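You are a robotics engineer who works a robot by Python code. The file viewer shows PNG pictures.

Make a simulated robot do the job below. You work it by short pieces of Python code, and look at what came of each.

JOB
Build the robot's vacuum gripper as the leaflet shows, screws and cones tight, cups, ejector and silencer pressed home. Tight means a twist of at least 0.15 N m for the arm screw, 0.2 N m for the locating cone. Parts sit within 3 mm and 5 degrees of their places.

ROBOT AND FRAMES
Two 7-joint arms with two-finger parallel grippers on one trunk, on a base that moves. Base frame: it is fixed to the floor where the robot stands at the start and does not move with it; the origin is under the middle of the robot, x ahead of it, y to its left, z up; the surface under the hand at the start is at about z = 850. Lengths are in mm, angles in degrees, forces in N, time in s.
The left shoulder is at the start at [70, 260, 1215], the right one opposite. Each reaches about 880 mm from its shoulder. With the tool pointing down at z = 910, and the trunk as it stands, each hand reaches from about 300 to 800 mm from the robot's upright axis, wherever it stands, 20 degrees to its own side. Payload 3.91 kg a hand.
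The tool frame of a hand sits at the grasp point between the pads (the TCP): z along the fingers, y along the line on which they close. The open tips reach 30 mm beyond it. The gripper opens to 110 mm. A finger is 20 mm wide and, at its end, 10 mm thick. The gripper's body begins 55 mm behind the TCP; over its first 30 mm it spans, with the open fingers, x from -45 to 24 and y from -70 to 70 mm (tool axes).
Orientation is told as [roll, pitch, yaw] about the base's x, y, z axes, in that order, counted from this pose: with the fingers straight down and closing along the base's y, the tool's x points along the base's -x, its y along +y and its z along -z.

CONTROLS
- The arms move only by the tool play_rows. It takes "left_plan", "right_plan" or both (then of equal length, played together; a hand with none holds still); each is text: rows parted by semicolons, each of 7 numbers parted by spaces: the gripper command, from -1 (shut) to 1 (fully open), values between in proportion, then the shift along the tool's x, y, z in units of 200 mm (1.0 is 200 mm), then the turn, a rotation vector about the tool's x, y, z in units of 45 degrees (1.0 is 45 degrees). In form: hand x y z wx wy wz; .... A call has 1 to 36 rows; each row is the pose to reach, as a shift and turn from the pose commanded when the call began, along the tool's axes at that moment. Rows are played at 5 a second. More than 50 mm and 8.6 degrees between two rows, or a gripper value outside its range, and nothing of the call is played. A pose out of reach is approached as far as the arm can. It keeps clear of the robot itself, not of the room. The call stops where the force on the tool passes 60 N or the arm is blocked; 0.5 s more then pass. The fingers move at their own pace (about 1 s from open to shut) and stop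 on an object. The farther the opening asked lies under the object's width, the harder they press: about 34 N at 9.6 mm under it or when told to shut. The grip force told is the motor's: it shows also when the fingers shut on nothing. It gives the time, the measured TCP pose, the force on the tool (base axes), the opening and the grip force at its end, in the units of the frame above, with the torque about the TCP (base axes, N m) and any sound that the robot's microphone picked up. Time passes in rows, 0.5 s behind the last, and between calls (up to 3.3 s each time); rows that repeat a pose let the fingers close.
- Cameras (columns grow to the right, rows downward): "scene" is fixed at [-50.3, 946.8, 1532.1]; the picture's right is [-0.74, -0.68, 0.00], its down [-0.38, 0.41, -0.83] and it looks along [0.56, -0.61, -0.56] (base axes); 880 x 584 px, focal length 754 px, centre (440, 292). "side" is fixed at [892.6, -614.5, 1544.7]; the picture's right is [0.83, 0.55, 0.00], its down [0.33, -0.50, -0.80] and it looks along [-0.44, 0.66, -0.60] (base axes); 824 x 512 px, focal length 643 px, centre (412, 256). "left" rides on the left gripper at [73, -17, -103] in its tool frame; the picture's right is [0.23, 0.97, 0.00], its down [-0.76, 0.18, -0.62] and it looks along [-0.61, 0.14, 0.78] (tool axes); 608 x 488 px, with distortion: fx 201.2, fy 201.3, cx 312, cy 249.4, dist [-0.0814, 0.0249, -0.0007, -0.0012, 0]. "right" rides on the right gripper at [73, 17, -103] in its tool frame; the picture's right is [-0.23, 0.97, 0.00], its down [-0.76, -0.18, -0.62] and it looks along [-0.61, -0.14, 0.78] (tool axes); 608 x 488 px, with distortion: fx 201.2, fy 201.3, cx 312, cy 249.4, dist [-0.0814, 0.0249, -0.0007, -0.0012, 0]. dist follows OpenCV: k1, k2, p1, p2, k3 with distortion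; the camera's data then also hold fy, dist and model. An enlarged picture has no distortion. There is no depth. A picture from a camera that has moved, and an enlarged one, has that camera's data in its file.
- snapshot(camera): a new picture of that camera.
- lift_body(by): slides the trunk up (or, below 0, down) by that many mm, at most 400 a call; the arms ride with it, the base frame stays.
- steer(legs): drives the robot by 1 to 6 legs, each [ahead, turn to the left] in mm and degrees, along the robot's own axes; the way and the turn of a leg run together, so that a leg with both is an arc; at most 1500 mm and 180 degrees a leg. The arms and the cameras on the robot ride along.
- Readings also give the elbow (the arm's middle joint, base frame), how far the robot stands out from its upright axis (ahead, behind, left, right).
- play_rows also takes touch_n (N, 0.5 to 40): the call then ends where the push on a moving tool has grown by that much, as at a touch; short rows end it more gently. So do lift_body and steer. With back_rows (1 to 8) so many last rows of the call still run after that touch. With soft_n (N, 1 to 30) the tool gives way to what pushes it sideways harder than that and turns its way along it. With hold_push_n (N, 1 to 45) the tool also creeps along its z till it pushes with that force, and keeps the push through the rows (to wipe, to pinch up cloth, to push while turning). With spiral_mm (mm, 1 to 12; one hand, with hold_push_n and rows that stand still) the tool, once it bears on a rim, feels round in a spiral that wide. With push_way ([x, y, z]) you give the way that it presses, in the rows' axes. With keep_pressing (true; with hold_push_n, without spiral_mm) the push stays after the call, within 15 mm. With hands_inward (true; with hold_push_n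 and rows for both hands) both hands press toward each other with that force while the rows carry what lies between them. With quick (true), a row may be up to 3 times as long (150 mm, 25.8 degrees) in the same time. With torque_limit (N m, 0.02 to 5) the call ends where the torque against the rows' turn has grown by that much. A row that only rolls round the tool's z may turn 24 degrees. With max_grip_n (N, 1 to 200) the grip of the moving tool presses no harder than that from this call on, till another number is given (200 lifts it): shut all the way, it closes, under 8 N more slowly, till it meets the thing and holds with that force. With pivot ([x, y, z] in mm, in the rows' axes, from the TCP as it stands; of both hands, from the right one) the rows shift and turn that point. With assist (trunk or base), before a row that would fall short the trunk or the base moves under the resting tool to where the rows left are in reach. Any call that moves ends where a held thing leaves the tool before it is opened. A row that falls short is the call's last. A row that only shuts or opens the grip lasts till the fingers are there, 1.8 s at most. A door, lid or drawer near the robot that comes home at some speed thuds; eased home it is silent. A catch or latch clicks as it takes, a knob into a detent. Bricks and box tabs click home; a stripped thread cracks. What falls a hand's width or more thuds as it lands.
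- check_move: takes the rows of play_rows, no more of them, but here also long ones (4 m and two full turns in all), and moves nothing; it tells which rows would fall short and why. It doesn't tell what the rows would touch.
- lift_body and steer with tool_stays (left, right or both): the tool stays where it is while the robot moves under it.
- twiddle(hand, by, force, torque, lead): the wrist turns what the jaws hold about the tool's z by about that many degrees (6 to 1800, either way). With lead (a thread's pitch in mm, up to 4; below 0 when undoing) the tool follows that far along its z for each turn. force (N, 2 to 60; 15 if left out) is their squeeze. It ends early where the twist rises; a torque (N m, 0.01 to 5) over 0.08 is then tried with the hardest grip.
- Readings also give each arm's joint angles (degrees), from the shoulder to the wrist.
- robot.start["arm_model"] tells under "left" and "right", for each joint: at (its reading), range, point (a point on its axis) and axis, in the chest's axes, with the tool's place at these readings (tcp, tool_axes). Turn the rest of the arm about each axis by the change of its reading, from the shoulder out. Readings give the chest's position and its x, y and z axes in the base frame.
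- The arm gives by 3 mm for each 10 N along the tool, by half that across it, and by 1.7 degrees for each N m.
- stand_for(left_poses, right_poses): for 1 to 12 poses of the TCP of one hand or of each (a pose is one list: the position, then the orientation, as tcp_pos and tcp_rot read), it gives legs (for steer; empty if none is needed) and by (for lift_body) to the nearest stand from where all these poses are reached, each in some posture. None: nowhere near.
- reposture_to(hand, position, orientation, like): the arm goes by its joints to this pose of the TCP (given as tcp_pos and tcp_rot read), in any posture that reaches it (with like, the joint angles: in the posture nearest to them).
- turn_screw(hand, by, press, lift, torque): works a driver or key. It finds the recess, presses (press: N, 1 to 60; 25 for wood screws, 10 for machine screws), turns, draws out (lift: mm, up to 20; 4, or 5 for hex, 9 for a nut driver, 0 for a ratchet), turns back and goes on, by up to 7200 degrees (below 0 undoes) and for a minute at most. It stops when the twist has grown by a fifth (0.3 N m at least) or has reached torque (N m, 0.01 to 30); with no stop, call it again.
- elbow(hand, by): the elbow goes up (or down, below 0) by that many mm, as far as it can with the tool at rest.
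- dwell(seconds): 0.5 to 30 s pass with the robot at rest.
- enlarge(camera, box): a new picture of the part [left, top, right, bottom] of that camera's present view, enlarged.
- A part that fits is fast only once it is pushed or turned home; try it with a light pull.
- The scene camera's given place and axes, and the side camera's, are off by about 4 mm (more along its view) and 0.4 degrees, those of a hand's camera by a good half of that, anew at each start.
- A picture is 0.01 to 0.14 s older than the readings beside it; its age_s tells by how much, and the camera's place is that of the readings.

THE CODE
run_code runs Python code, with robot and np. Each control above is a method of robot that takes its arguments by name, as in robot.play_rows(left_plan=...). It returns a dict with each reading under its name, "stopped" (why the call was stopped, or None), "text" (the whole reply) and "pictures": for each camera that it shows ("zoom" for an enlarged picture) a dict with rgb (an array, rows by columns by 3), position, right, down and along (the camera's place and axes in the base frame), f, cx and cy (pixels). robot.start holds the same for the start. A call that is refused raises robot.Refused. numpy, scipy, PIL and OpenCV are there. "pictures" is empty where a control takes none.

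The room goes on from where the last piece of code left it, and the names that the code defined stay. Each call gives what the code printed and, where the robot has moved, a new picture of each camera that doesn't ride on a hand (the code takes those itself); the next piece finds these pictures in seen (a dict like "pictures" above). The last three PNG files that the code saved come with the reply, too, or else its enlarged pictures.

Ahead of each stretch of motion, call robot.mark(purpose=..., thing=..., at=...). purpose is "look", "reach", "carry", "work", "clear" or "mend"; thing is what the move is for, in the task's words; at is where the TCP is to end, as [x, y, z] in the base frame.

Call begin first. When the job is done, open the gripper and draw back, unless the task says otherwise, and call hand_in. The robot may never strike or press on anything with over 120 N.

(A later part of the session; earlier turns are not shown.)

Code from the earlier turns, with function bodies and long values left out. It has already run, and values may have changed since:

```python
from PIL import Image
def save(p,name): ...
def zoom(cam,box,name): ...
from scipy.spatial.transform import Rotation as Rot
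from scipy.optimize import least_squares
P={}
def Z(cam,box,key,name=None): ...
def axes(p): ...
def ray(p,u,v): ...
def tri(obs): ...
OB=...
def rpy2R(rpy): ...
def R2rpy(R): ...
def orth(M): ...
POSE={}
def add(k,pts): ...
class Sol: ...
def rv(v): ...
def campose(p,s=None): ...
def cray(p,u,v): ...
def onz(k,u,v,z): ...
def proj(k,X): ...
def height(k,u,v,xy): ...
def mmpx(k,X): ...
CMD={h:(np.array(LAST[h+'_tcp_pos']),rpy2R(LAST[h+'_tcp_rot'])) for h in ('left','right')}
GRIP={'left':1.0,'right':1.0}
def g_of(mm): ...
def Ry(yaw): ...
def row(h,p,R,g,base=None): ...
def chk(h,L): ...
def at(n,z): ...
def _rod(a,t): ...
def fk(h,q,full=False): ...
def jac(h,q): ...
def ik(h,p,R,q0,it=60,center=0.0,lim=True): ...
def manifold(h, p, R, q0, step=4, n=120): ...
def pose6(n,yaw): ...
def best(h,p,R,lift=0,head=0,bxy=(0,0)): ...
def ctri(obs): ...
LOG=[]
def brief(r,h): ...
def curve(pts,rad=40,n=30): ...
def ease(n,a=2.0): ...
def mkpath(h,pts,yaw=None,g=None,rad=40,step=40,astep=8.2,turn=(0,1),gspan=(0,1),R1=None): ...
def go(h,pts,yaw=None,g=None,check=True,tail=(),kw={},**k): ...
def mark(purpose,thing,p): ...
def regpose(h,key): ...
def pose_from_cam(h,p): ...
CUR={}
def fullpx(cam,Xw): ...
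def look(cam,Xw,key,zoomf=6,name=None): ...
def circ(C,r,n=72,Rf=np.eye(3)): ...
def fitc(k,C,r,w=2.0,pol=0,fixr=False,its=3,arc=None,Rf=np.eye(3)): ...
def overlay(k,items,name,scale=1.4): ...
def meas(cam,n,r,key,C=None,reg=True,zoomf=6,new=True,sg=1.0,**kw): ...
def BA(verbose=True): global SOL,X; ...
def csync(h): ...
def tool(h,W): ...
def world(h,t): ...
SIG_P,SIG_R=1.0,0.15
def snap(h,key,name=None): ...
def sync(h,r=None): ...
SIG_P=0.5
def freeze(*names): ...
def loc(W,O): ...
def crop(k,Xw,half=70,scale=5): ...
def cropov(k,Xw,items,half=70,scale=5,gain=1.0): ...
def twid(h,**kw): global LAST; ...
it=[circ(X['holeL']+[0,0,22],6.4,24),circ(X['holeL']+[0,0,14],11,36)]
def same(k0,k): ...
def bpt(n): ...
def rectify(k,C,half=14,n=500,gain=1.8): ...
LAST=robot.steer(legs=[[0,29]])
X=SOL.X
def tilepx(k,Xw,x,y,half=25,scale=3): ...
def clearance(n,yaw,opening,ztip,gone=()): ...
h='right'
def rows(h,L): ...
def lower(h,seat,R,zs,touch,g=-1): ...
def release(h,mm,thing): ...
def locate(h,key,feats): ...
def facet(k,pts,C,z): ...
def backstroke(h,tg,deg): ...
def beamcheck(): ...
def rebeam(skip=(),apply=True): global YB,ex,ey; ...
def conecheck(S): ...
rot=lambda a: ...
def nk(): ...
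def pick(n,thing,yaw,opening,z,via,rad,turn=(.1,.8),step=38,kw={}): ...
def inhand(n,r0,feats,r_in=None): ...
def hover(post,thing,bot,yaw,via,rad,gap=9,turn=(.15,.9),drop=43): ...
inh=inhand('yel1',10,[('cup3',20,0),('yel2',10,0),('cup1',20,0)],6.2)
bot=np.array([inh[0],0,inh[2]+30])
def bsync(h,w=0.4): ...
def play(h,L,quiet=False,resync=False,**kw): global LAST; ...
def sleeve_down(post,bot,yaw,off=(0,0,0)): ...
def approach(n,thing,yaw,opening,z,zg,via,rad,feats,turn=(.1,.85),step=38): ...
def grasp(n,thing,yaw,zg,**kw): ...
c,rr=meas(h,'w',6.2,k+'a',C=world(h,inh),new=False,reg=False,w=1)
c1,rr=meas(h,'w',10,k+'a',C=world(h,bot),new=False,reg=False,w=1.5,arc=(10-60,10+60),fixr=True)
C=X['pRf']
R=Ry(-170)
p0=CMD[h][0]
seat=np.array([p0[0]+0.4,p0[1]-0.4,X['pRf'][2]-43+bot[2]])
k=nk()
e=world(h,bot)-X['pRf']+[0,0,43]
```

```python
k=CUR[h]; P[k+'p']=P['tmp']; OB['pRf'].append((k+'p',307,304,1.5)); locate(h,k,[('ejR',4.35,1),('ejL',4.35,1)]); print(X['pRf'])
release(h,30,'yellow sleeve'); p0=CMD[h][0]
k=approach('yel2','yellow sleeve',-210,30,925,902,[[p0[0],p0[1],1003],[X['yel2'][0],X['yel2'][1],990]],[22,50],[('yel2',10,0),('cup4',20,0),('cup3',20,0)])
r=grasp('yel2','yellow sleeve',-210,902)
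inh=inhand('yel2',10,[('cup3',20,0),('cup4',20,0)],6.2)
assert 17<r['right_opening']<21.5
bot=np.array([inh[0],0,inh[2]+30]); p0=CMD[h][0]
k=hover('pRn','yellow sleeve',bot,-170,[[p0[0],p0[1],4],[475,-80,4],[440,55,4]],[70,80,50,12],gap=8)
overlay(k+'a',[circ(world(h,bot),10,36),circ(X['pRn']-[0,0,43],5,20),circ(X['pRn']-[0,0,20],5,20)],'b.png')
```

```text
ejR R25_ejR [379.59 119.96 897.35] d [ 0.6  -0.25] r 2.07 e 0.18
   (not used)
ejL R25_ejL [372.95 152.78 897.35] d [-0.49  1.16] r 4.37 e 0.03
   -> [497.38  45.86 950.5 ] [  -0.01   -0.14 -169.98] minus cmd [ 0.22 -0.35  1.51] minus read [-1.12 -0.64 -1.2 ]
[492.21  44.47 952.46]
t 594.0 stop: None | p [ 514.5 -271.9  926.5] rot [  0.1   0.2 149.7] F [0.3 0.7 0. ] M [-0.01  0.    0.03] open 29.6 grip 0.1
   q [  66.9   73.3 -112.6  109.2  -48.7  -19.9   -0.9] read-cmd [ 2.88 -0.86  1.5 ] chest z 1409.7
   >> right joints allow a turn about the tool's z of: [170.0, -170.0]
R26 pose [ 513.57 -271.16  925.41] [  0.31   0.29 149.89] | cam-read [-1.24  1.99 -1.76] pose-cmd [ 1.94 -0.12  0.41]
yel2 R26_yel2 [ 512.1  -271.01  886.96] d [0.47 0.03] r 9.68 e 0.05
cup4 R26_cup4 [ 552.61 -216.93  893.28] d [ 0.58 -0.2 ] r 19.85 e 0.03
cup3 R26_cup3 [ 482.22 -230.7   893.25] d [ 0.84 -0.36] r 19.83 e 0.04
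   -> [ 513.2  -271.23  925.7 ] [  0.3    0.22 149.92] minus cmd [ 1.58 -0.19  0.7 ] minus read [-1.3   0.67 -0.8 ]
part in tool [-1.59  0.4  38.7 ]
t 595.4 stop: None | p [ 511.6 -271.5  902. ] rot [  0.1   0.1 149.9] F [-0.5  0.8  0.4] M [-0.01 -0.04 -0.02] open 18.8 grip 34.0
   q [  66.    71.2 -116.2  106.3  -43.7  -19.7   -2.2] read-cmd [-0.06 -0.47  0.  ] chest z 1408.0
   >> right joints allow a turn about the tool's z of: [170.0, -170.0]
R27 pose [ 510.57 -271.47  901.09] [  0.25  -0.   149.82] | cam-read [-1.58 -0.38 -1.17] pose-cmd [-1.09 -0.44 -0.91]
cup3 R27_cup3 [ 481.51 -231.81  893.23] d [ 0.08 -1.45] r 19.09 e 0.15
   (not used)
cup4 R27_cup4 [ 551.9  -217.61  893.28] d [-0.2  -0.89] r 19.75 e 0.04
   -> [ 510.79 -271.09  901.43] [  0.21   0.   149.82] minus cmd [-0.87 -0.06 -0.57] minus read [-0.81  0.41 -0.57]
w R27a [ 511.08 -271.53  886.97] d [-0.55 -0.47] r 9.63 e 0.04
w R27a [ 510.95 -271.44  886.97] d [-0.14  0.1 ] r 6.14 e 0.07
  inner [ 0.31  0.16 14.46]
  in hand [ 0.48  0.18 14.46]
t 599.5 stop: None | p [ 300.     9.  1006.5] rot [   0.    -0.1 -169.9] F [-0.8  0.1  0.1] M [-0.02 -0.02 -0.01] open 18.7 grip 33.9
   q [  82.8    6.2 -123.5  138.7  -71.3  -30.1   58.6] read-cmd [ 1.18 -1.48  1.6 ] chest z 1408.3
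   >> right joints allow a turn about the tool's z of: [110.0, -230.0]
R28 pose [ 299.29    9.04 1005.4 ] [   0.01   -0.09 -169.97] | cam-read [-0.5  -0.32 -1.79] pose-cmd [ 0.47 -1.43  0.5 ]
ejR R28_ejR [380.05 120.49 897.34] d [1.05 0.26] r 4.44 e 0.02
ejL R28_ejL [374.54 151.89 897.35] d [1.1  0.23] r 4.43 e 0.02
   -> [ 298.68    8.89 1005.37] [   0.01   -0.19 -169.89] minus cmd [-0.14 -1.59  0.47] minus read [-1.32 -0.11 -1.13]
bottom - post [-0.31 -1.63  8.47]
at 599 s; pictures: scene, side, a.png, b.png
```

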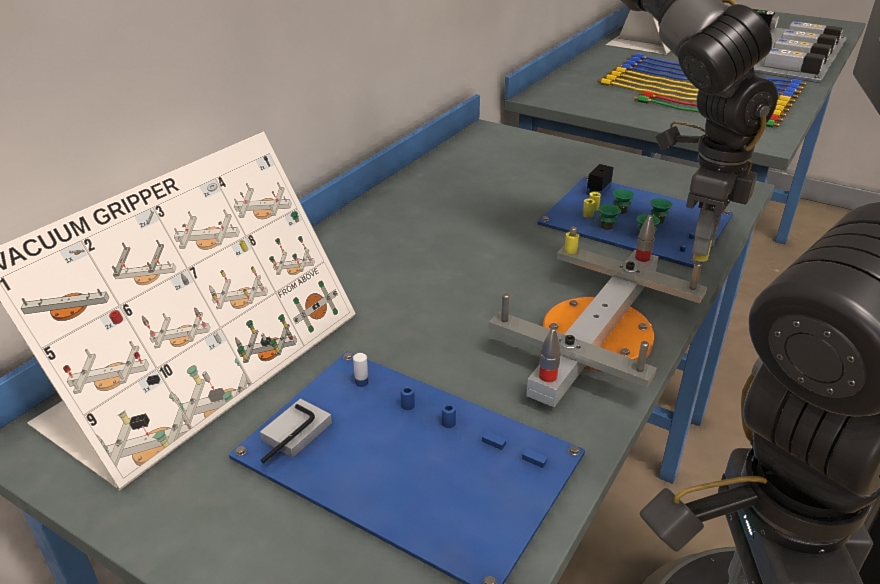

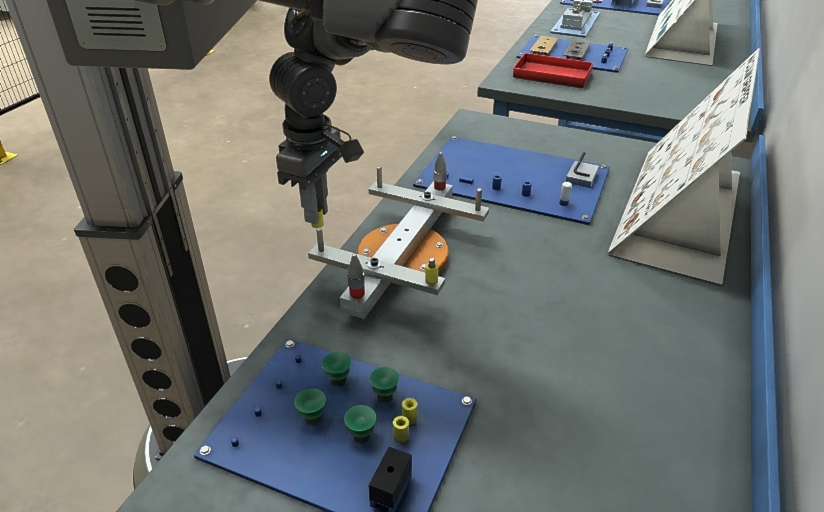

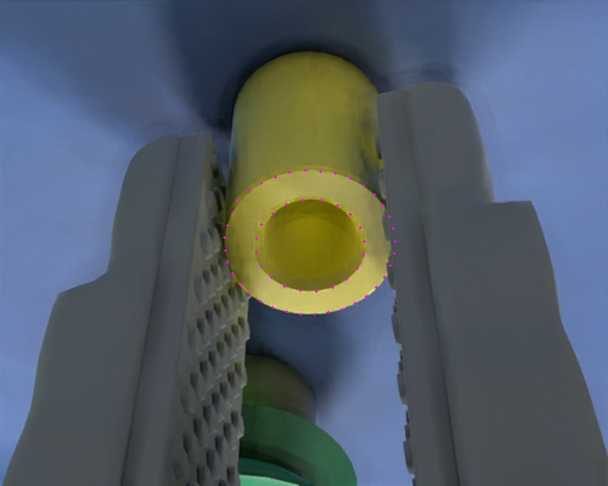

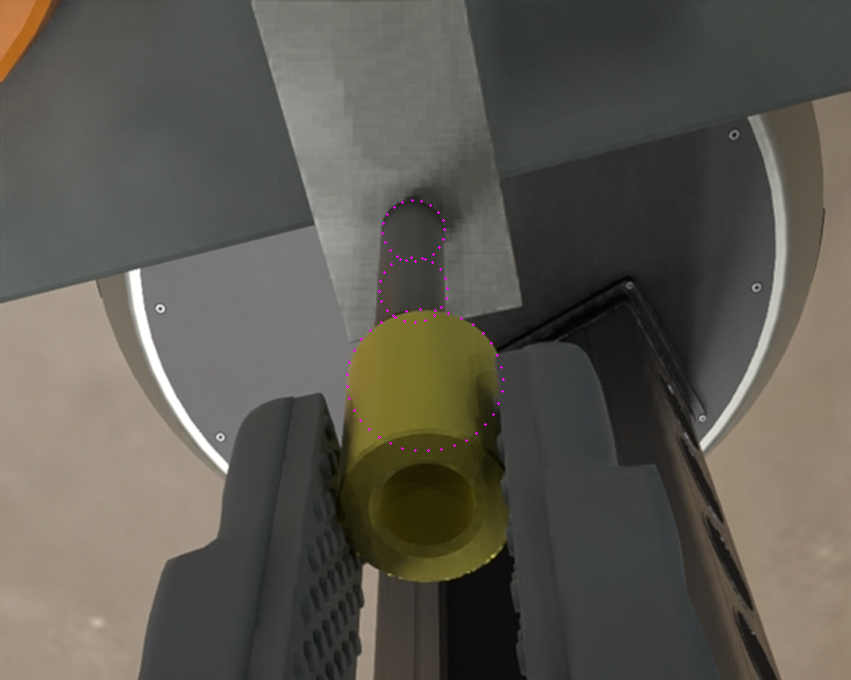

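```python
def sleeve_down(post,bot,yaw,off=(0,0,0)):
    bsync(h); R=Ry(yaw); seat=X[post]+off-[0,0,43]-R@bot; mark('carry','yellow sleeve',seat)
    r=lower(h,seat,R,(47,44,42,40,37,32,26,20,14,8,3,0,-2),9)
    k=nk(); snap(h,k); e=world(h,bot)-X[post]+[0,0,43]; print('bottom - seat',e)
    look(h,world(h,X[post]*0+tool(h,X[post])),k+'p',6); overlay(k+'p',[circ(X[post],3.6,20)],'a.png',1)
    return e,k
e,k=sleeve_down('pRn',bot,-170,(0,0.3,0))
assert abs(e[2])<1.5
locate(h,k,[('ejR',4.35,1),('ejL',4.35,1)]); overlay(k+'p',[circ(X['pRn'],3.6,20)],'a.png',1); KP={'pRn':k}
release(h,29,'yellow sleeve'); p0=CMD[h][0]
k=approach('yel4','yellow sleeve',-103,29,925,902,[[p0[0],p0[1],1003],[420,60,1003],[X['yel4'][0],X['yel4'][1],995]],[20,70,50],[('yel4',10,0),('yel3',10,0),('cup2',20,0)],turn=(.15,.9))
save(P[k],'b.png')
```

```text
t 602.4 stop: None | p [298.8  11.6 955.3] rot [   0.     0.3 -170. ] F [ 1.4 -3.7  6.1] M [-0.19 -0.05 -0.04] open 18.7 grip 33.9
   q [  75.2    8.4 -125.6  130.1  -69.4  -35.3   49. ] read-cmd [-0.04  0.81  3.4 ] chest z 1407.6
   >> right joints allow a turn about the tool's z of: [120.0, -220.0]
R29 pose [298.26  11.7  954.13] [   0.11    0.16 -170.04] | cam-read [ 0.08 -0.13 -2.04] pose-cmd [-0.58  0.92  2.23]
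bottom - seat [-0.44  1.16  0.23]
ejR R29_ejR [378.83 120.56 897.34] d [-0.2   0.31] r 4.43 e 0.02
ejL R29_ejL [373.3  151.89 897.35] d [-0.18  0.25] r 4.42 e 0.02
   -> [298.39  11.5  954.11] [   0.11    0.17 -170.06] minus cmd [-0.46  0.71  2.21] minus read [-0.41 -0.1  -1.19]
t 606.8 stop: None | p [ 589.4 -158.1  926.6] rot [   0.3    0.1 -103.1] F [ 0.1  0.5 -0.1] M [0.03 0.   0.03] open 28.5 grip 0.1
   q [  79.6   53.7 -122.4   96.5  -49.8  -10.7  -97. ] read-cmd [0.77 1.63 1.6 ] chest z 1406.8
   >> right joints allow a turn about the tool's z of: [280.0, -80.0]
R30 pose [ 588.68 -157.59  925.96] [   0.35    0.13 -103.1 ] | cam-read [-0.54  1.25 -0.27] pose-cmd [0.05 2.14 0.96]
yel4 R30_yel4 [ 589.68 -157.23  886.97] d [1.05 2.49] r 9.90 e 0.03
yel3 R30_yel3 [ 596.04 -187.84  886.96] d [0.26 2.46] r 9.25 e 0.09
   (not used)
cup2 R30_cup2 [ 539.73 -143.77  893.24] d [1.29 2.39] r 19.78 e 0.04
   -> [ 587.98 -159.44  926.65] [   0.32    0.08 -103.08] minus cmd [-0.65  0.29  1.65] minus read [-1.42 -1.34  0.05]
part in tool [-0.02  0.49 39.79]
at 607 s; pictures: scene, side, a.png, b.png
```

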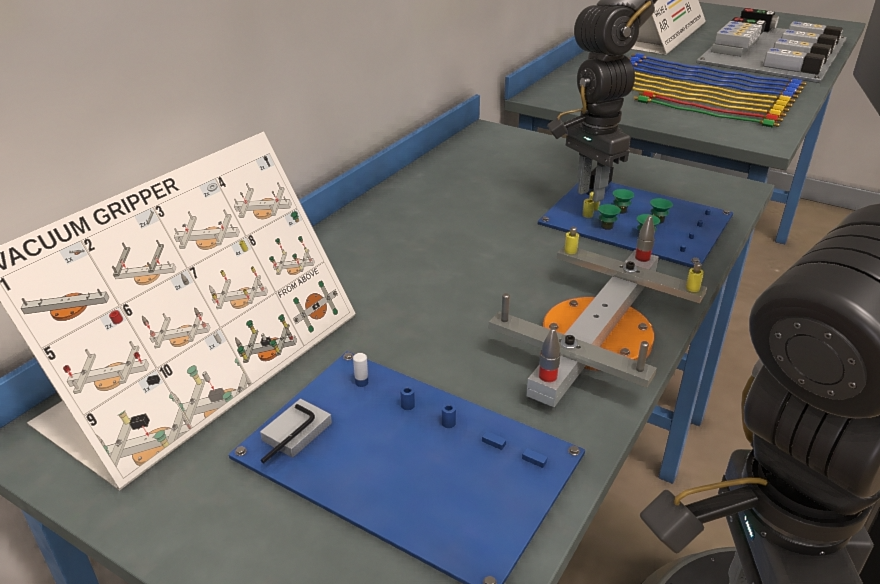

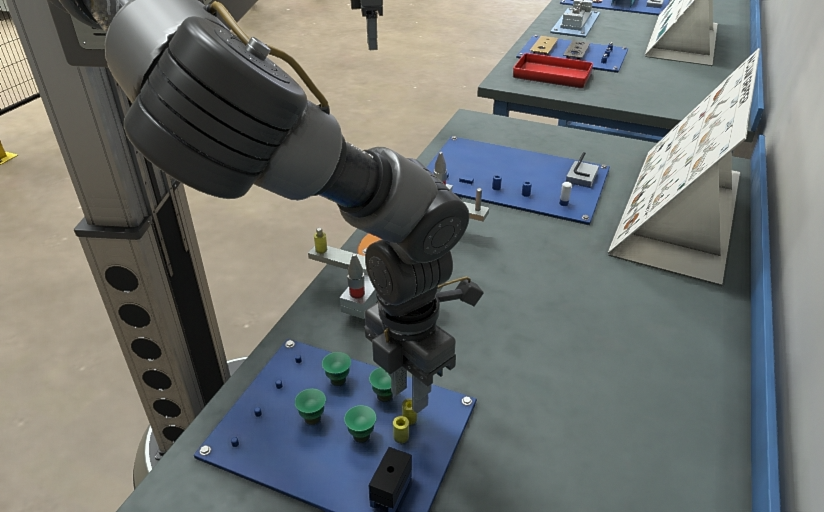

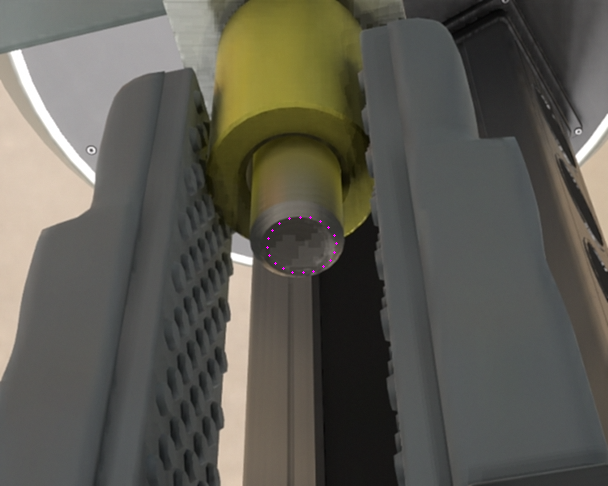

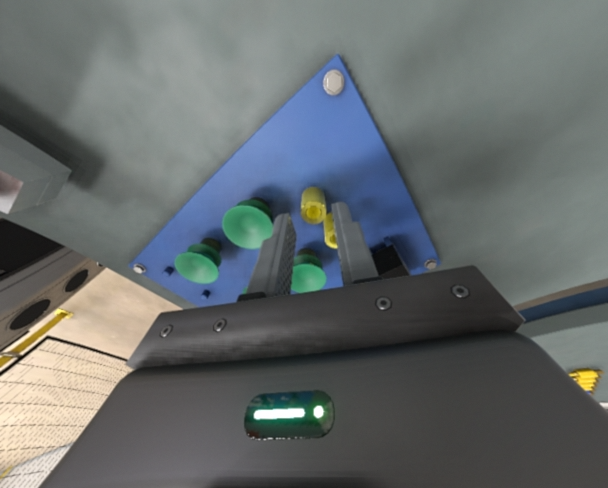

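```python
import inspect
r=grasp('yel4','yellow sleeve',-103,902)
inh=inhand('yel4',10,[('cup2',20,0),('cup1',20,0)],6.2)
```

```text
t 608.5 stop: None | p [ 589.6 -158.3  902.8] rot [  -0.2    0.3 -103. ] F [ 0.   0.9 -0.2] M [0.02 0.   0.  ] open 17.3 grip 33.3
   q [  76.2   52.  -122.3   92.5  -46.8   -9.9  -98.9] read-cmd [0.91 1.27 0.8 ] chest z 1406.8
   >> right joints allow a turn about the tool's z of: [280.0, -80.0]
R31 pose [ 588.84 -158.39  901.69] [  -0.18    0.3  -103.09] | cam-read [-0.68 -0.76 -1.82] pose-cmd [ 0.15  1.18 -0.31]
cup2 R31_cup2 [ 538.66 -145.62  893.15] d [0.21 0.43] r 19.97 e 0.03
cup1 R31_cup1 [ 467.97 -159.31  893.14] d [0.24 0.43] r 19.96 e 0.03
   -> [ 588.77 -158.65  901.82] [  -0.18    0.3  -103.07] minus cmd [ 0.08  0.91 -0.18] minus read [-0.83 -0.35 -0.98]
w R31a [ 588.55 -159.4   886.84] d [-0.13  0.13] r 10.01 e 0.14
w R31a [ 588.3  -159.87  886.84] d [-0.24 -0.47] r 6.23 e 0.09
  inner [-1.37 -0.13 14.98]
  in hand [-0.86 -0.   14.98]
at 609 s; pictures: scene, side, a.png
```

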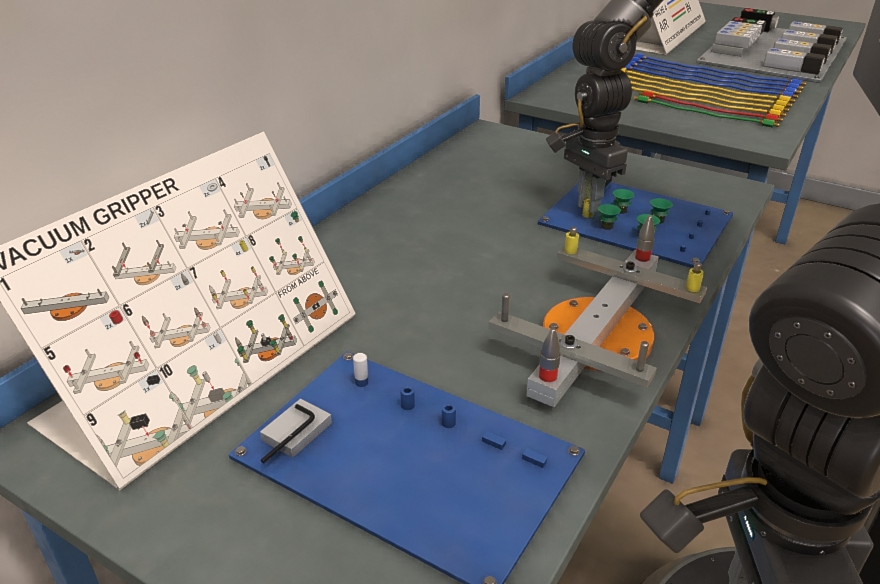

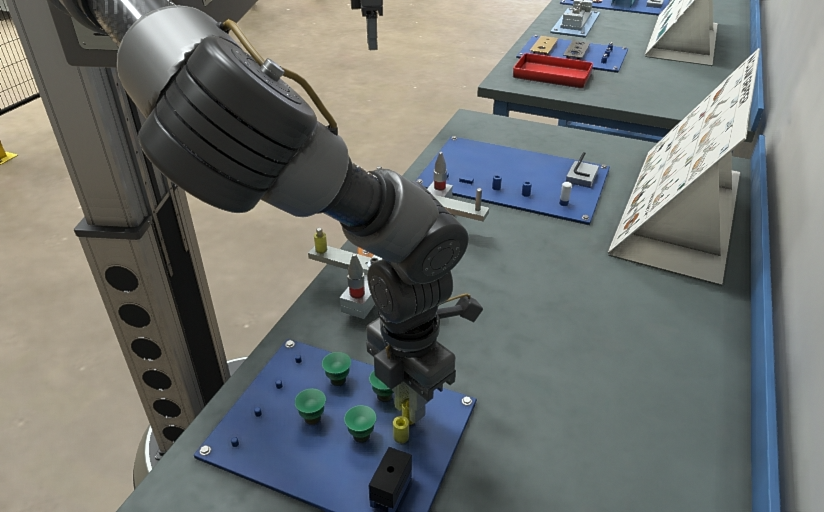

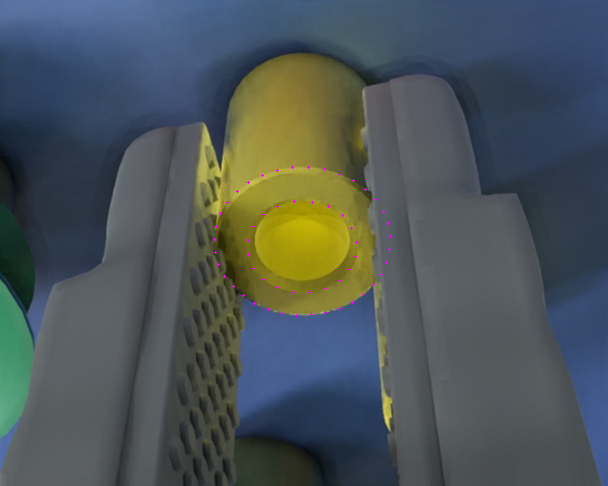

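```python
bot=np.array([inh[0],0,inh[2]+30])
k=hover('pLn','yellow sleeve',bot,-170,via=[[588.7,-158.6,-25],[470,10,14]],rad=[45,80,12])
```

```text
t 612.8 stop: None | p [ 263.8  226.9 1008. ] rot [   0.1    0.1 -169.7] F [-1.1  0.6 -0.3] M [0.04 0.04 0.01] open 17.3 grip 33.8
   q [  83.8  -15.6 -112.1   99.   -70.8   -9.1   43.1] read-cmd [ 1.93 -0.34  1.64] chest z 1404.9
   >> right joints allow a turn about the tool's z of: [130.0, -220.0]
R32 pose [ 262.94  227.21 1006.82] [   0.09    0.02 -169.74] | cam-read [-0.99  0.57 -2.06] pose-cmd [ 1.08 -0.03  0.46]
ejR R32_ejR [380.03 120.78 897.28] d [1.04 0.44] r 4.45 e 0.02
ejL R32_ejL [374.51 152.35 897.28] d [1.06 0.65] r 4.44 e 0.02
   -> [ 262.36  226.72 1006.67] [   0.1    -0.11 -169.77] minus cmd [ 0.49 -0.52  0.31] minus read [-1.44 -0.18 -1.33]
bottom - post [ 0.38 -0.67  9.3 ]
at 613 s; pictures: scene, side, 729_zoom.png, 730_zoom.png, 731_zoom.png
```

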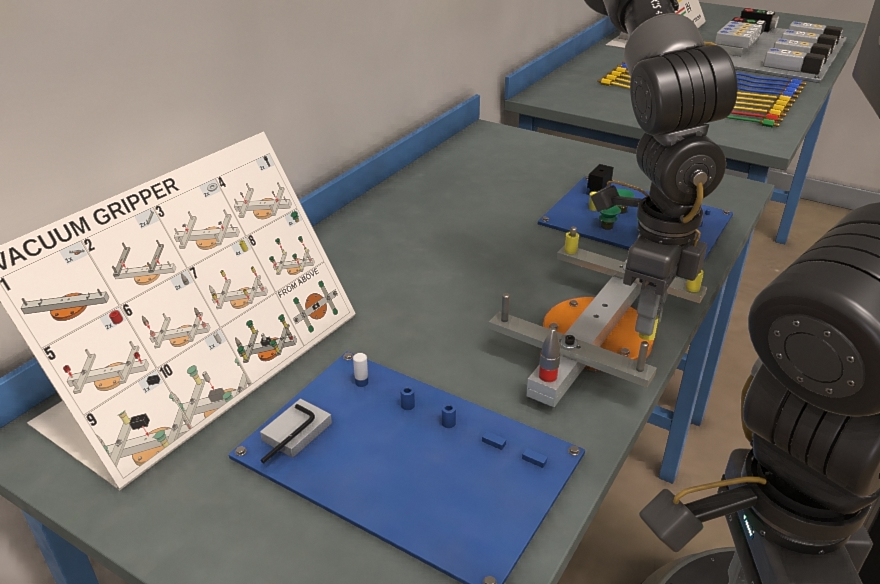

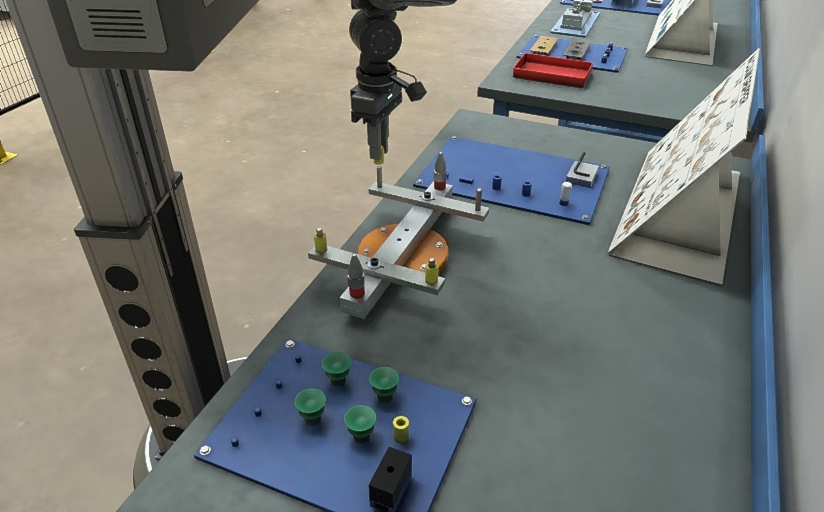

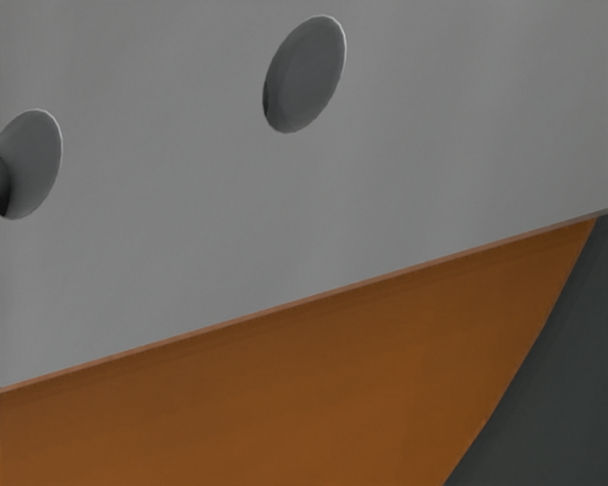

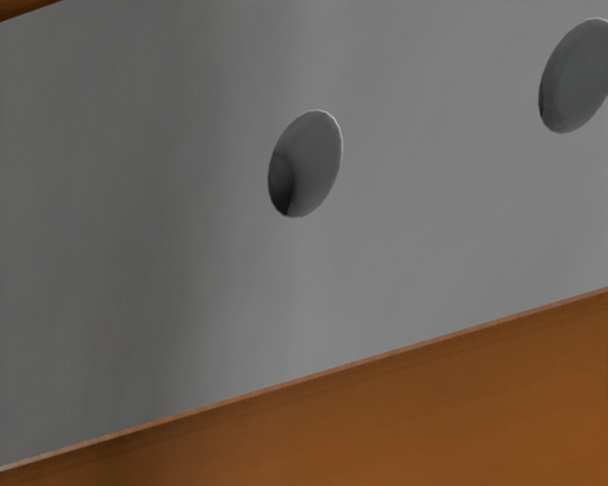

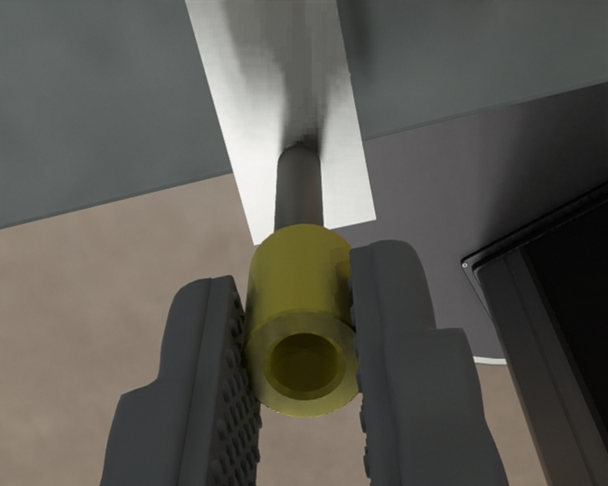

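```python
P=X['pLn']
look(h,P-[0,0,25],k+'b',6)
it=[circ(P-[0,0,z],5,24) for z in (43,25,10)]+[circ(world(h,bot),10,30)]
overlay(k+'b',it,'a.png',2)
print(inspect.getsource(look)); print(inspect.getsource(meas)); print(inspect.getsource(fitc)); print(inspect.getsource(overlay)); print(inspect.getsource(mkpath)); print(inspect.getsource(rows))
```

```text
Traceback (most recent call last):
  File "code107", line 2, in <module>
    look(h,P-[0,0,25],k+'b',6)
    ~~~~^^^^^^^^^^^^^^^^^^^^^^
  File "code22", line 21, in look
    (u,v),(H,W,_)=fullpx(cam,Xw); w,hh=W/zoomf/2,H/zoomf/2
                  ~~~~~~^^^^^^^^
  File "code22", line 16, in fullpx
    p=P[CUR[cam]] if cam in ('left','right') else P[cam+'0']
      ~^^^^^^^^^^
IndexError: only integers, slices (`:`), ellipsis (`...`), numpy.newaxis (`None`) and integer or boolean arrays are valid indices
at 613 s; pictures: none, as the robot has not moved
```

```python
import gc
c=[o for o in gc.get_objects() if isinstance(o,dict) and 'R31a' in o]
print(len(c),[ (len(o),list(o)[:5]) for o in c])
import types
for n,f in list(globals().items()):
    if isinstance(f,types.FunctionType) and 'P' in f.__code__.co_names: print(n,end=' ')
print()
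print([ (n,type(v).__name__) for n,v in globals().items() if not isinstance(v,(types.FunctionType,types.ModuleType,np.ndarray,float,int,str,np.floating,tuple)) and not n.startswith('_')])
```

```text
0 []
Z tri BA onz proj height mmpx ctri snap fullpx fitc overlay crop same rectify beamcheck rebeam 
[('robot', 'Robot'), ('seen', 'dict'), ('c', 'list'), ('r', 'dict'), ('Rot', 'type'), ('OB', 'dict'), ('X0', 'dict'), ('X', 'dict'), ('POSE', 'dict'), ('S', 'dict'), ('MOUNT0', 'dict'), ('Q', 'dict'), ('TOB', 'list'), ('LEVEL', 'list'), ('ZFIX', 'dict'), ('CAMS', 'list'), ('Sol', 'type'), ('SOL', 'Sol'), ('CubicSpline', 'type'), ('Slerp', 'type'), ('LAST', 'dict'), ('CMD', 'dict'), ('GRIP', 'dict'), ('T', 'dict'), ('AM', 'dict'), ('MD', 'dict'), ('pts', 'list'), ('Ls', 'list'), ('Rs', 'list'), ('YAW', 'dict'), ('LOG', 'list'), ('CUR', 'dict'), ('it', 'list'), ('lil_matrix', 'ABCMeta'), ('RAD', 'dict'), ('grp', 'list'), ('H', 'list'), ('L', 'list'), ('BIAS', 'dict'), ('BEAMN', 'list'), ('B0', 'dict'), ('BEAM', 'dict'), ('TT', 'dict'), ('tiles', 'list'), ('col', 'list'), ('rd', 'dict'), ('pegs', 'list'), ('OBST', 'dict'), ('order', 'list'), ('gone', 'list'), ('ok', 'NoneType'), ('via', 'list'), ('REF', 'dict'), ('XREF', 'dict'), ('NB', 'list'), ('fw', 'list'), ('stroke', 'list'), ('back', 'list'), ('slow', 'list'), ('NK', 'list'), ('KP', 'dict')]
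at 613 s; pictures: none, as the robot has not moved
```

```python
P={}
for cam in ('scene','side'):
    p_=dict(robot.snapshot(camera=cam)['pictures'][cam]); p_['cam']=cam; P[cam+'0']=p_
p_=dict(robot.snapshot(camera='right')['pictures']['right']); p_['cam']='right'; p_['pose']='R32'; P['R32']=p_
print(SIG_P,SIG_R,CUR,{n:np.round(SOL.sd[n],2) for n in ('cup1','cup2','ej','sil','ejL','ejR','pLn','pLf','yel3')})
def locate(h,key,feats,sx=0.2):
    obs=[]
    for n,rr,pol in feats:
        k=f'{key}_{n}'; c,r1=meas(h,n,rr,k,pol=pol,reg=False,w=2.5 if rr>4 else 2.0)
        c,r1,e=fitc(k,c,r1,w=.8,pol=pol)
        if e<0.11 and abs(r1-rr)<0.35: obs.append((n,k,proj(k,c),.5 if rr<6 else 1.0))
        else: print('   (not used)')
    solvepose(h,key,obs,sx)
def solvepose(h,key,obs,sx=0.2):
    Q0=POSE[key]; Rm,tm=SOL.mount[h]
    def parts(x): return Rot.from_rotvec(np.radians(x[3:6])).as_matrix()@Q0['R'],Q0['p']+x[:3]
    def res(x):
        Rq,pq=parts(x); Rc=Rq@Rm; t=pq+Rq@tm; r=[x[:3]/SIG_P,x[3:6]/SIG_R,x[6:]/sx]
        for i,(n,k,uv,sg) in enumerate(obs):
            c=(X[n]+x[6+3*i:9+3*i]-t)@Rc; r.append((np.array([P[k]['cx'],P[k]['cy']])+P[k]['f']*c[:2]/c[2]-uv)/sg)
        return np.concatenate(r)
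    o=least_squares(res,np.zeros(6+3*len(obs))); SOL.pose[key]=parts(o.x)
    print('   ->',SOL.pose[key][1],R2rpy(SOL.pose[key][0]),'minus cmd',SOL.pose[key][1]-CMD[h][0],'minus read',SOL.pose[key][1]-Q0['read'],'cost %.1f'%o.cost)
def BA(*a): raise RuntimeError('no BA any more')
keep=SOL.pose['R32']; del SOL.pose['R32']
locate('right','R32',[('ejR',4.35,1),('ejL',4.35,1)]); print(keep[1])
Pp=X['pLn']
look(h,Pp-[0,0,25],'R32b',6)
it=[circ(Pp-[0,0,z],5,24) for z in (43,25,10)]+[circ(world(h,bot),10,30)]
overlay('R32b',it,'a.png',2)
```

```text
0.5 0.15 {'left': 'L33', 'right': 'R32'} {'cup1': array([0.16, 0.16, 0.79]), 'cup2': array([0.19, 0.18, 0.79]), 'ej': array([0.45, 0.46, 0.93]), 'sil': array([0.3 , 0.32, 0.87]), 'ejL': array([0.16, 0.17, 0.78]), 'ejR': array([0.16, 0.17, 0.78]), 'pLn': array([0.2 , 0.24, 0.78]), 'pLf': array([0.2 , 0.22, 0.78]), 'yel3': array([0.22, 0.24, 0.8 ])}
ejR R32_ejR [379.96 120.78 897.3 ] d [0.95 0.44] r 4.45 e 0.02
ejL R32_ejL [374.45 152.33 897.27] d [0.96 0.55] r 4.44 e 0.02
   -> [ 262.42  226.95 1006.8 ] [   0.11   -0.08 -169.85] minus cmd [ 0.55 -0.29  0.43] minus read [-1.38  0.05 -1.2 ] cost 1.3
[ 262.36  226.72 1006.67]
at 613 s; pictures: a.png
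```

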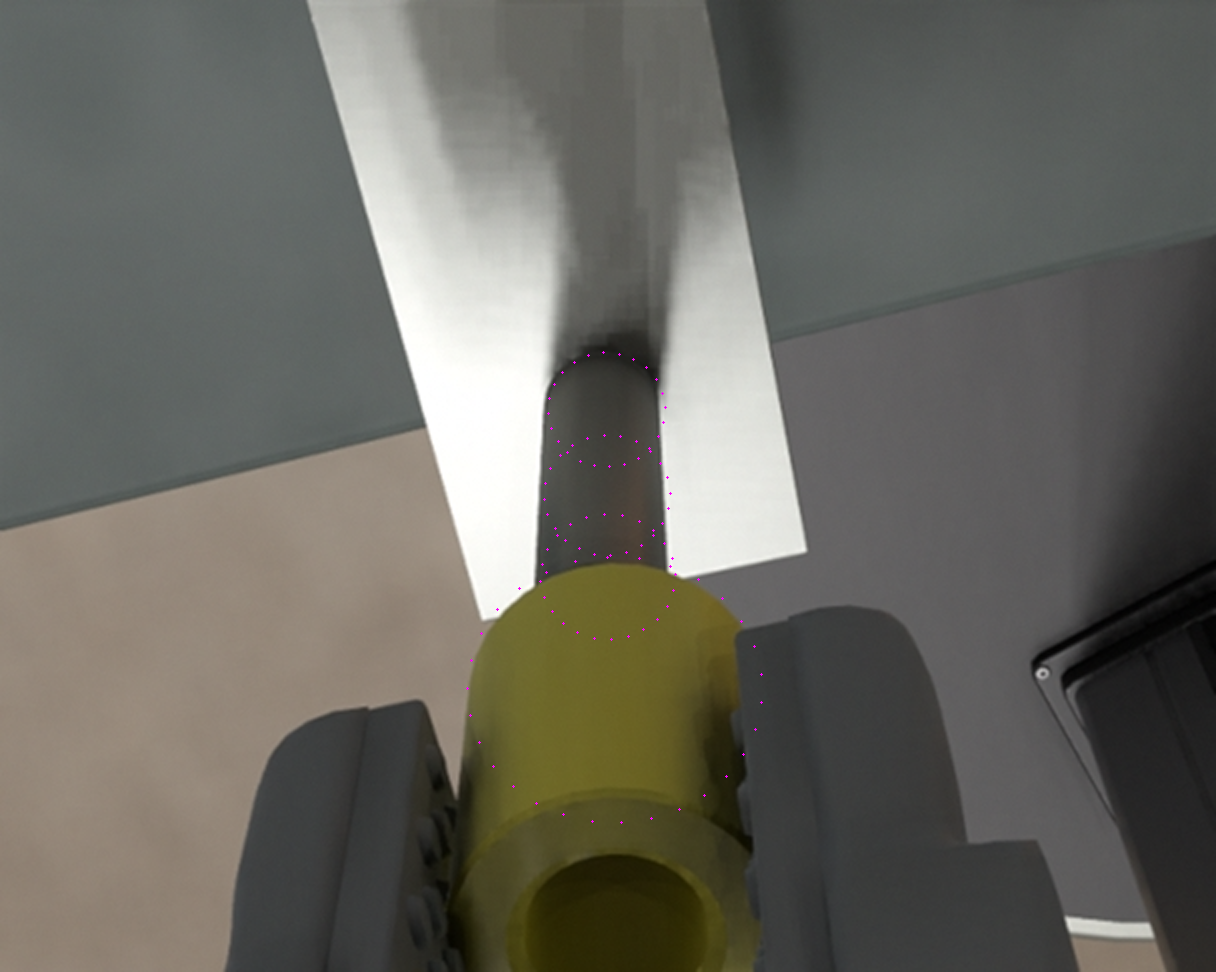

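```python
e,k=sleeve_down('pLn',bot,-170,off=np.array([-.1,.4,0]))
```

```text
t 615.8 stop: None | p [261.1 228.7 954.1] rot [   0.1    0.2 -169.7] F [ 0.5 -1.9  6.4] M [-0.05 -0.04 -0.03] open 17.3 grip 33.7
   q [  77.8  -16.6 -117.9   91.8  -66.2  -12.5   37.5] read-cmd [-0.7   1.01  1.73] chest z 1408.4
   >> right joints allow a turn about the tool's z of: [140.0, -210.0]
R33 pose [260.75 228.91 953.42] [   0.13    0.13 -169.73] | cam-read [ 0.71  0.22 -0.4 ] pose-cmd [-1.05  1.22  1.05]
bottom - seat [-1.03  1.53 -0.95]
at 616 s; pictures: scene, side, a.png
```

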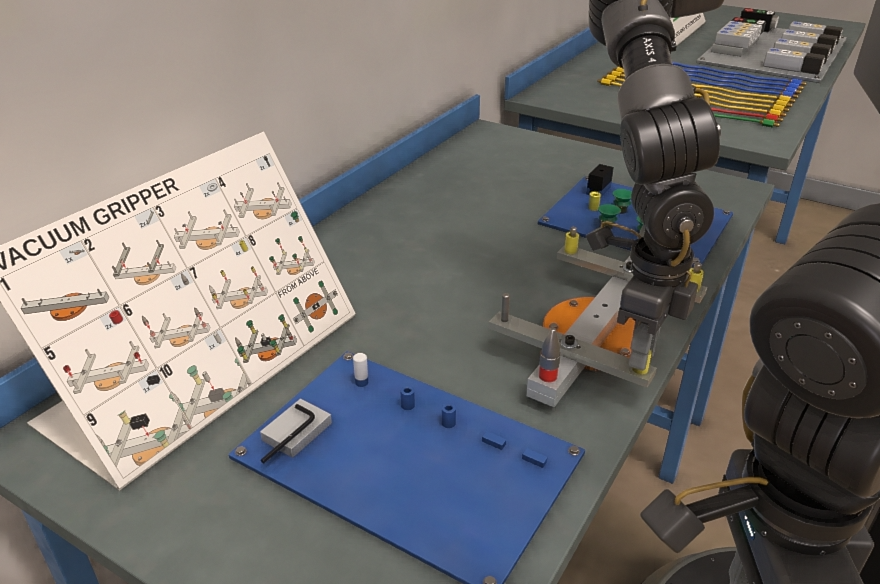

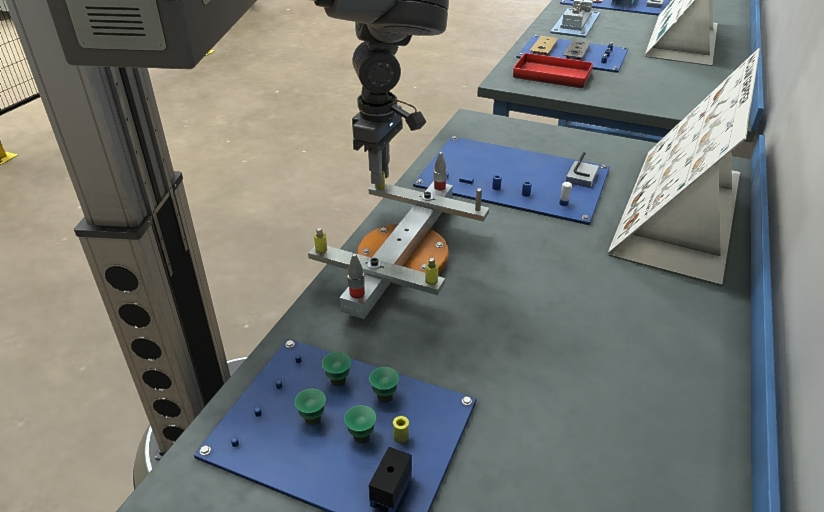

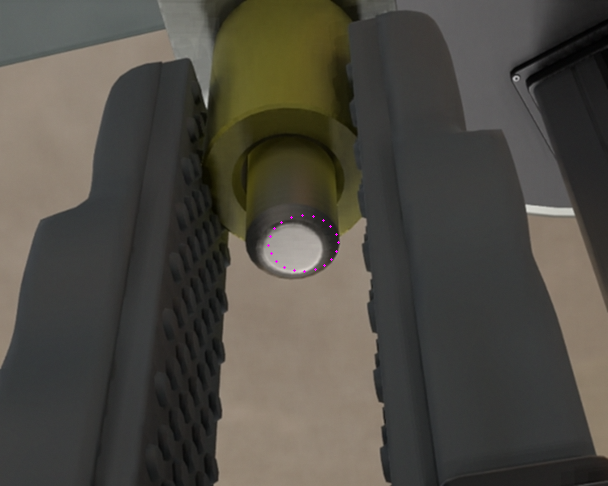

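```python
locate(h,k,[('ejR',4.35,1),('ejL',4.35,1)])
c0=onz(k+'p',293,248,952.4); c,rr,e_=fitc(k+'p',c0,3.6,w=.8,pol=-1); print(c0,c,rr,e_,X['pLn'])
PT={'pLn':c}
for yw in range(-190,-95,10): print(yw,clearance('yel3',yw,29,872,['yel1','yel2','yel4','red1','red2','cone1','cone2']))
```

```text
ejR R33_ejR [378.95 119.95 897.3 ] d [-0.06 -0.39] r 5.79 e 0.15
   (not used)
ejL R33_ejL [372.88 152.68 897.27] d [-0.62  0.91] r 4.46 e 0.04
   -> [261.09 228.48 953.7 ] [   0.22    0.2  -169.76] minus cmd [-0.71  0.8   1.33] minus read [-0.01 -0.22 -0.4 ] cost 1.1
[260.68 227.79 952.4 ] [260.56 227.93 952.4 ] 3.2191863287048017 0.05931870180781651 [261.06 227.14 952.39]
-190 (np.float64(10.10273032610242), 'cup4')
-180 (np.float64(13.922272491620397), 'cup4')
-170 (np.float64(16.076569281837983), 'ej2')
-160 (np.float64(17.049800226668268), 'ej2')
-150 (np.float64(17.75374668570673), 'ej2')
-140 (np.float64(16.59836204722597), 'ej2')
-130 (np.float64(16.10964450940468), 'ej2')
-120 (np.float64(15.503243698508058), 'cup4')
-110 (np.float64(11.459776918296004), 'cup4')
-100 (np.float64(8.124816160176952), 'cup4')
at 616 s; pictures: 743_zoom.png, 744_zoom.png
```

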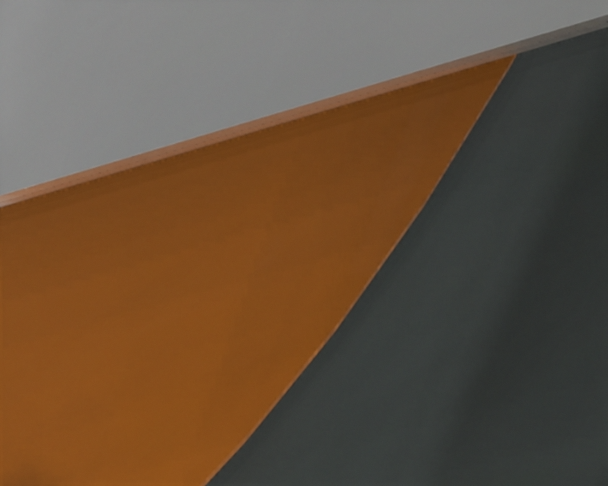

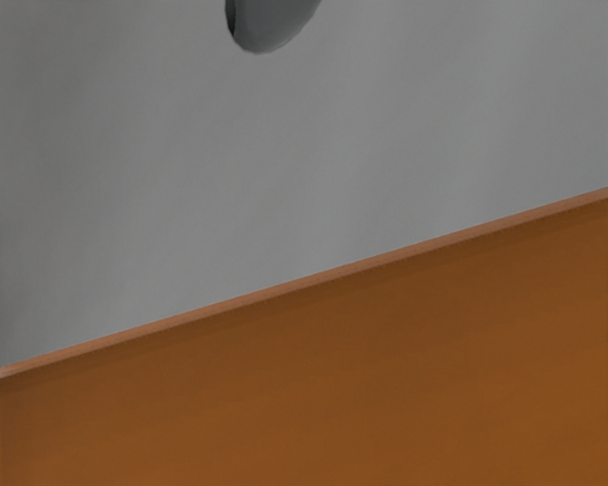

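```python
release(h,29,'yellow sleeve')
p0=CMD[h][0]
k=approach('yel3','yellow sleeve',-160,29,925,902,[[p0[0],p0[1],1012],[470,-20,1015],at('yel3',975)],[25,80,35],[('cup4',20,0),('cup2',20,0),('yel3',10,0)])
```

```text
t 621.0 stop: None | p [ 596.  -189.9  925. ] rot [  -0.2    0.2 -160.1] F [ 0.6  0.1 -0.2] M [-0.01 -0.02 -0.03] open 28.7 grip 0.0
   q [  79.6   56.9 -123.7   94.8  -47.8   -8.9  -44.7] read-cmd [0.19 0.25 0.  ] chest z 1407.9
   >> right joints allow a turn about the tool's z of: [220.0, -130.0]
R34 pose [ 595.29 -189.77  923.94] [  -0.07    0.15 -160.03] | cam-read [-0.51 -0.03 -1.67] pose-cmd [-0.53  0.39 -1.06]
cup4 R34_cup4 [ 552.02 -215.99  893.14] d [-0.06  0.61] r 19.99 e 0.04
cup2 R34_cup2 [ 538.5  -145.32  893.13] d [0.06 0.69] r 19.88 e 0.07
yel3 R34_yel3 [ 595.47 -189.3   886.85] d [-0.34  0.86] r 9.72 e 0.06
   -> [ 595.49 -190.4   924.02] [  -0.06    0.13 -160.04] minus cmd [-0.32 -0.25 -0.98] minus read [-0.51 -0.5  -0.98] cost 1.7
part in tool [ 0.3  -0.09 37.17]
at 621 s; pictures: scene, side, 749_zoom.png, 750_zoom.png, 751_zoom.png
```

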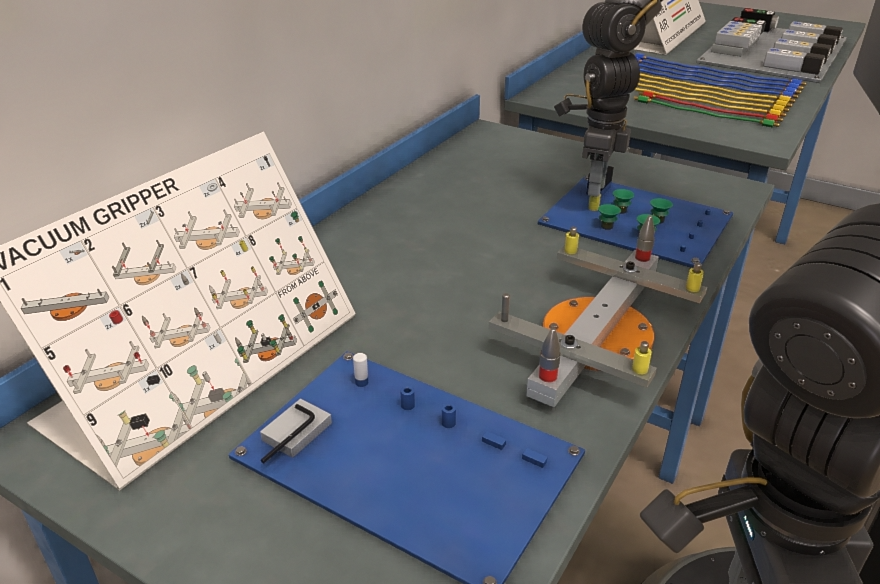

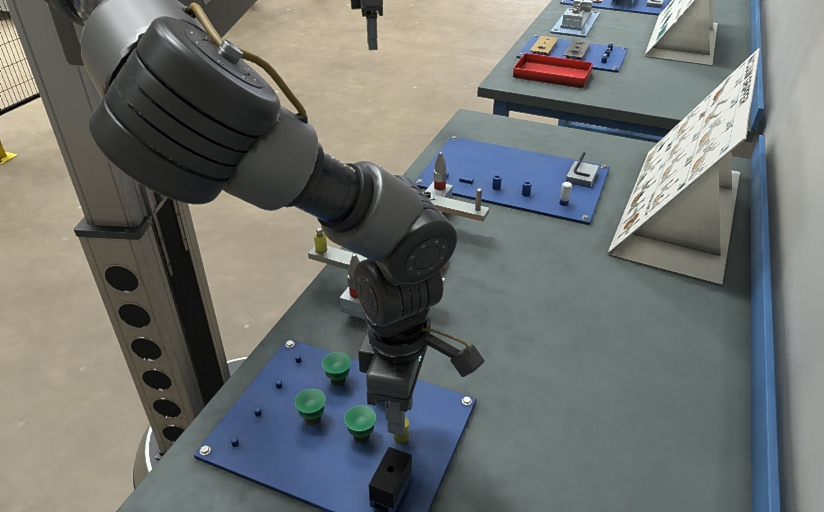

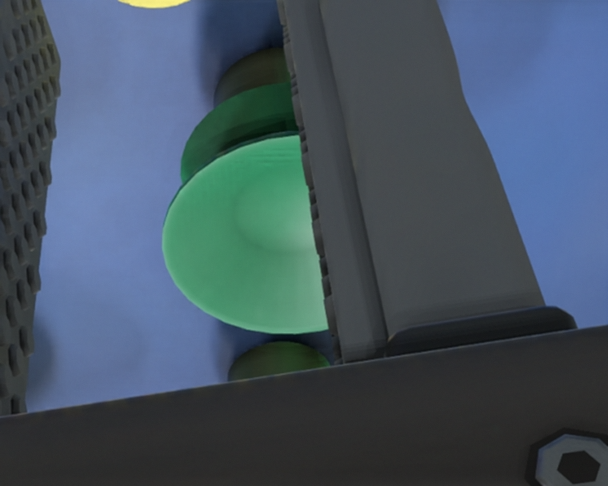

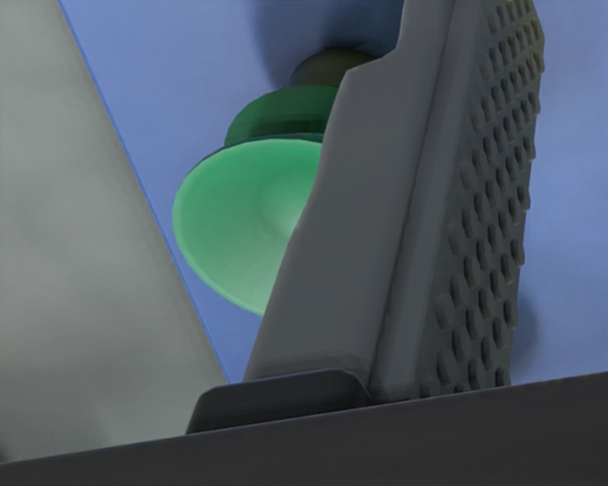

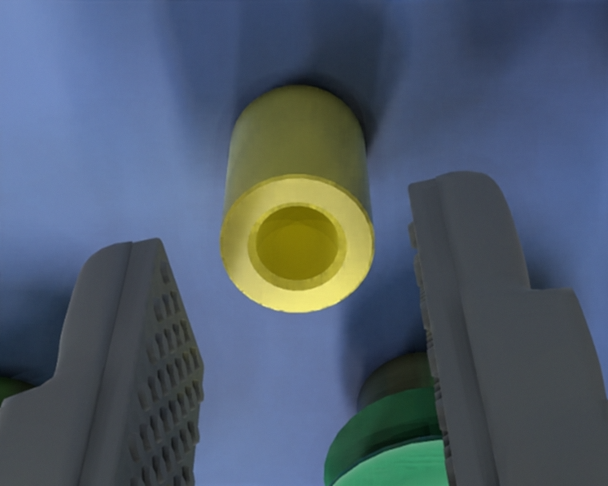

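```python
r=grasp('yel3','yellow sleeve',-160,902)
inh=inhand('yel3',10,[('cup4',20,0),('cup2',20,0)],6.2)
look(h,X['ej']-[0,0,15],'R35ej',2.5,'b.png')
```

```text
t 622.6 stop: None | p [ 596.3 -190.2  902.8] rot [  -0.2    0.1 -160.2] F [-0.9 -0.4  0.1] M [-0.01  0.02  0.01] open 17.7 grip 33.9
   q [  74.4   55.8 -120.2   91.1  -46.7   -9.5  -46.9] read-cmd [ 0.49 -0.05  0.8 ] chest z 1409.6
   >> right joints allow a turn about the tool's z of: [230.0, -130.0]
R35 pose [ 595.54 -189.96  901.75] [   0.03    0.02 -160.04] | cam-read [-0.66  0.32 -1.64] pose-cmd [-0.27  0.19 -0.25]
cup4 R35_cup4 [ 552.32 -216.73  893.14] d [ 0.24 -0.13] r 20.37 e 0.21
   (not used)
cup2 R35_cup2 [ 538.76 -145.77  893.13] d [0.31 0.24] r 19.88 e 0.07
   -> [ 595.42 -190.17  901.83] [   0.02    0.01 -160.01] minus cmd [-0.4  -0.02 -0.17] minus read [-0.88  0.03 -0.97] cost 0.2
w R35a [ 595.48 -190.09  886.85] d [-0.33  0.06] r 9.66 e 0.13
w R35a [ 595.32 -190.26  886.85] d [-0.16 -0.17] r 6.16 e 0.07
  inner [-0.13  0.04 14.98]
  in hand [ 0.08 -0.06 14.98]
at 623 s; pictures: scene, side, a.png, b.png
```

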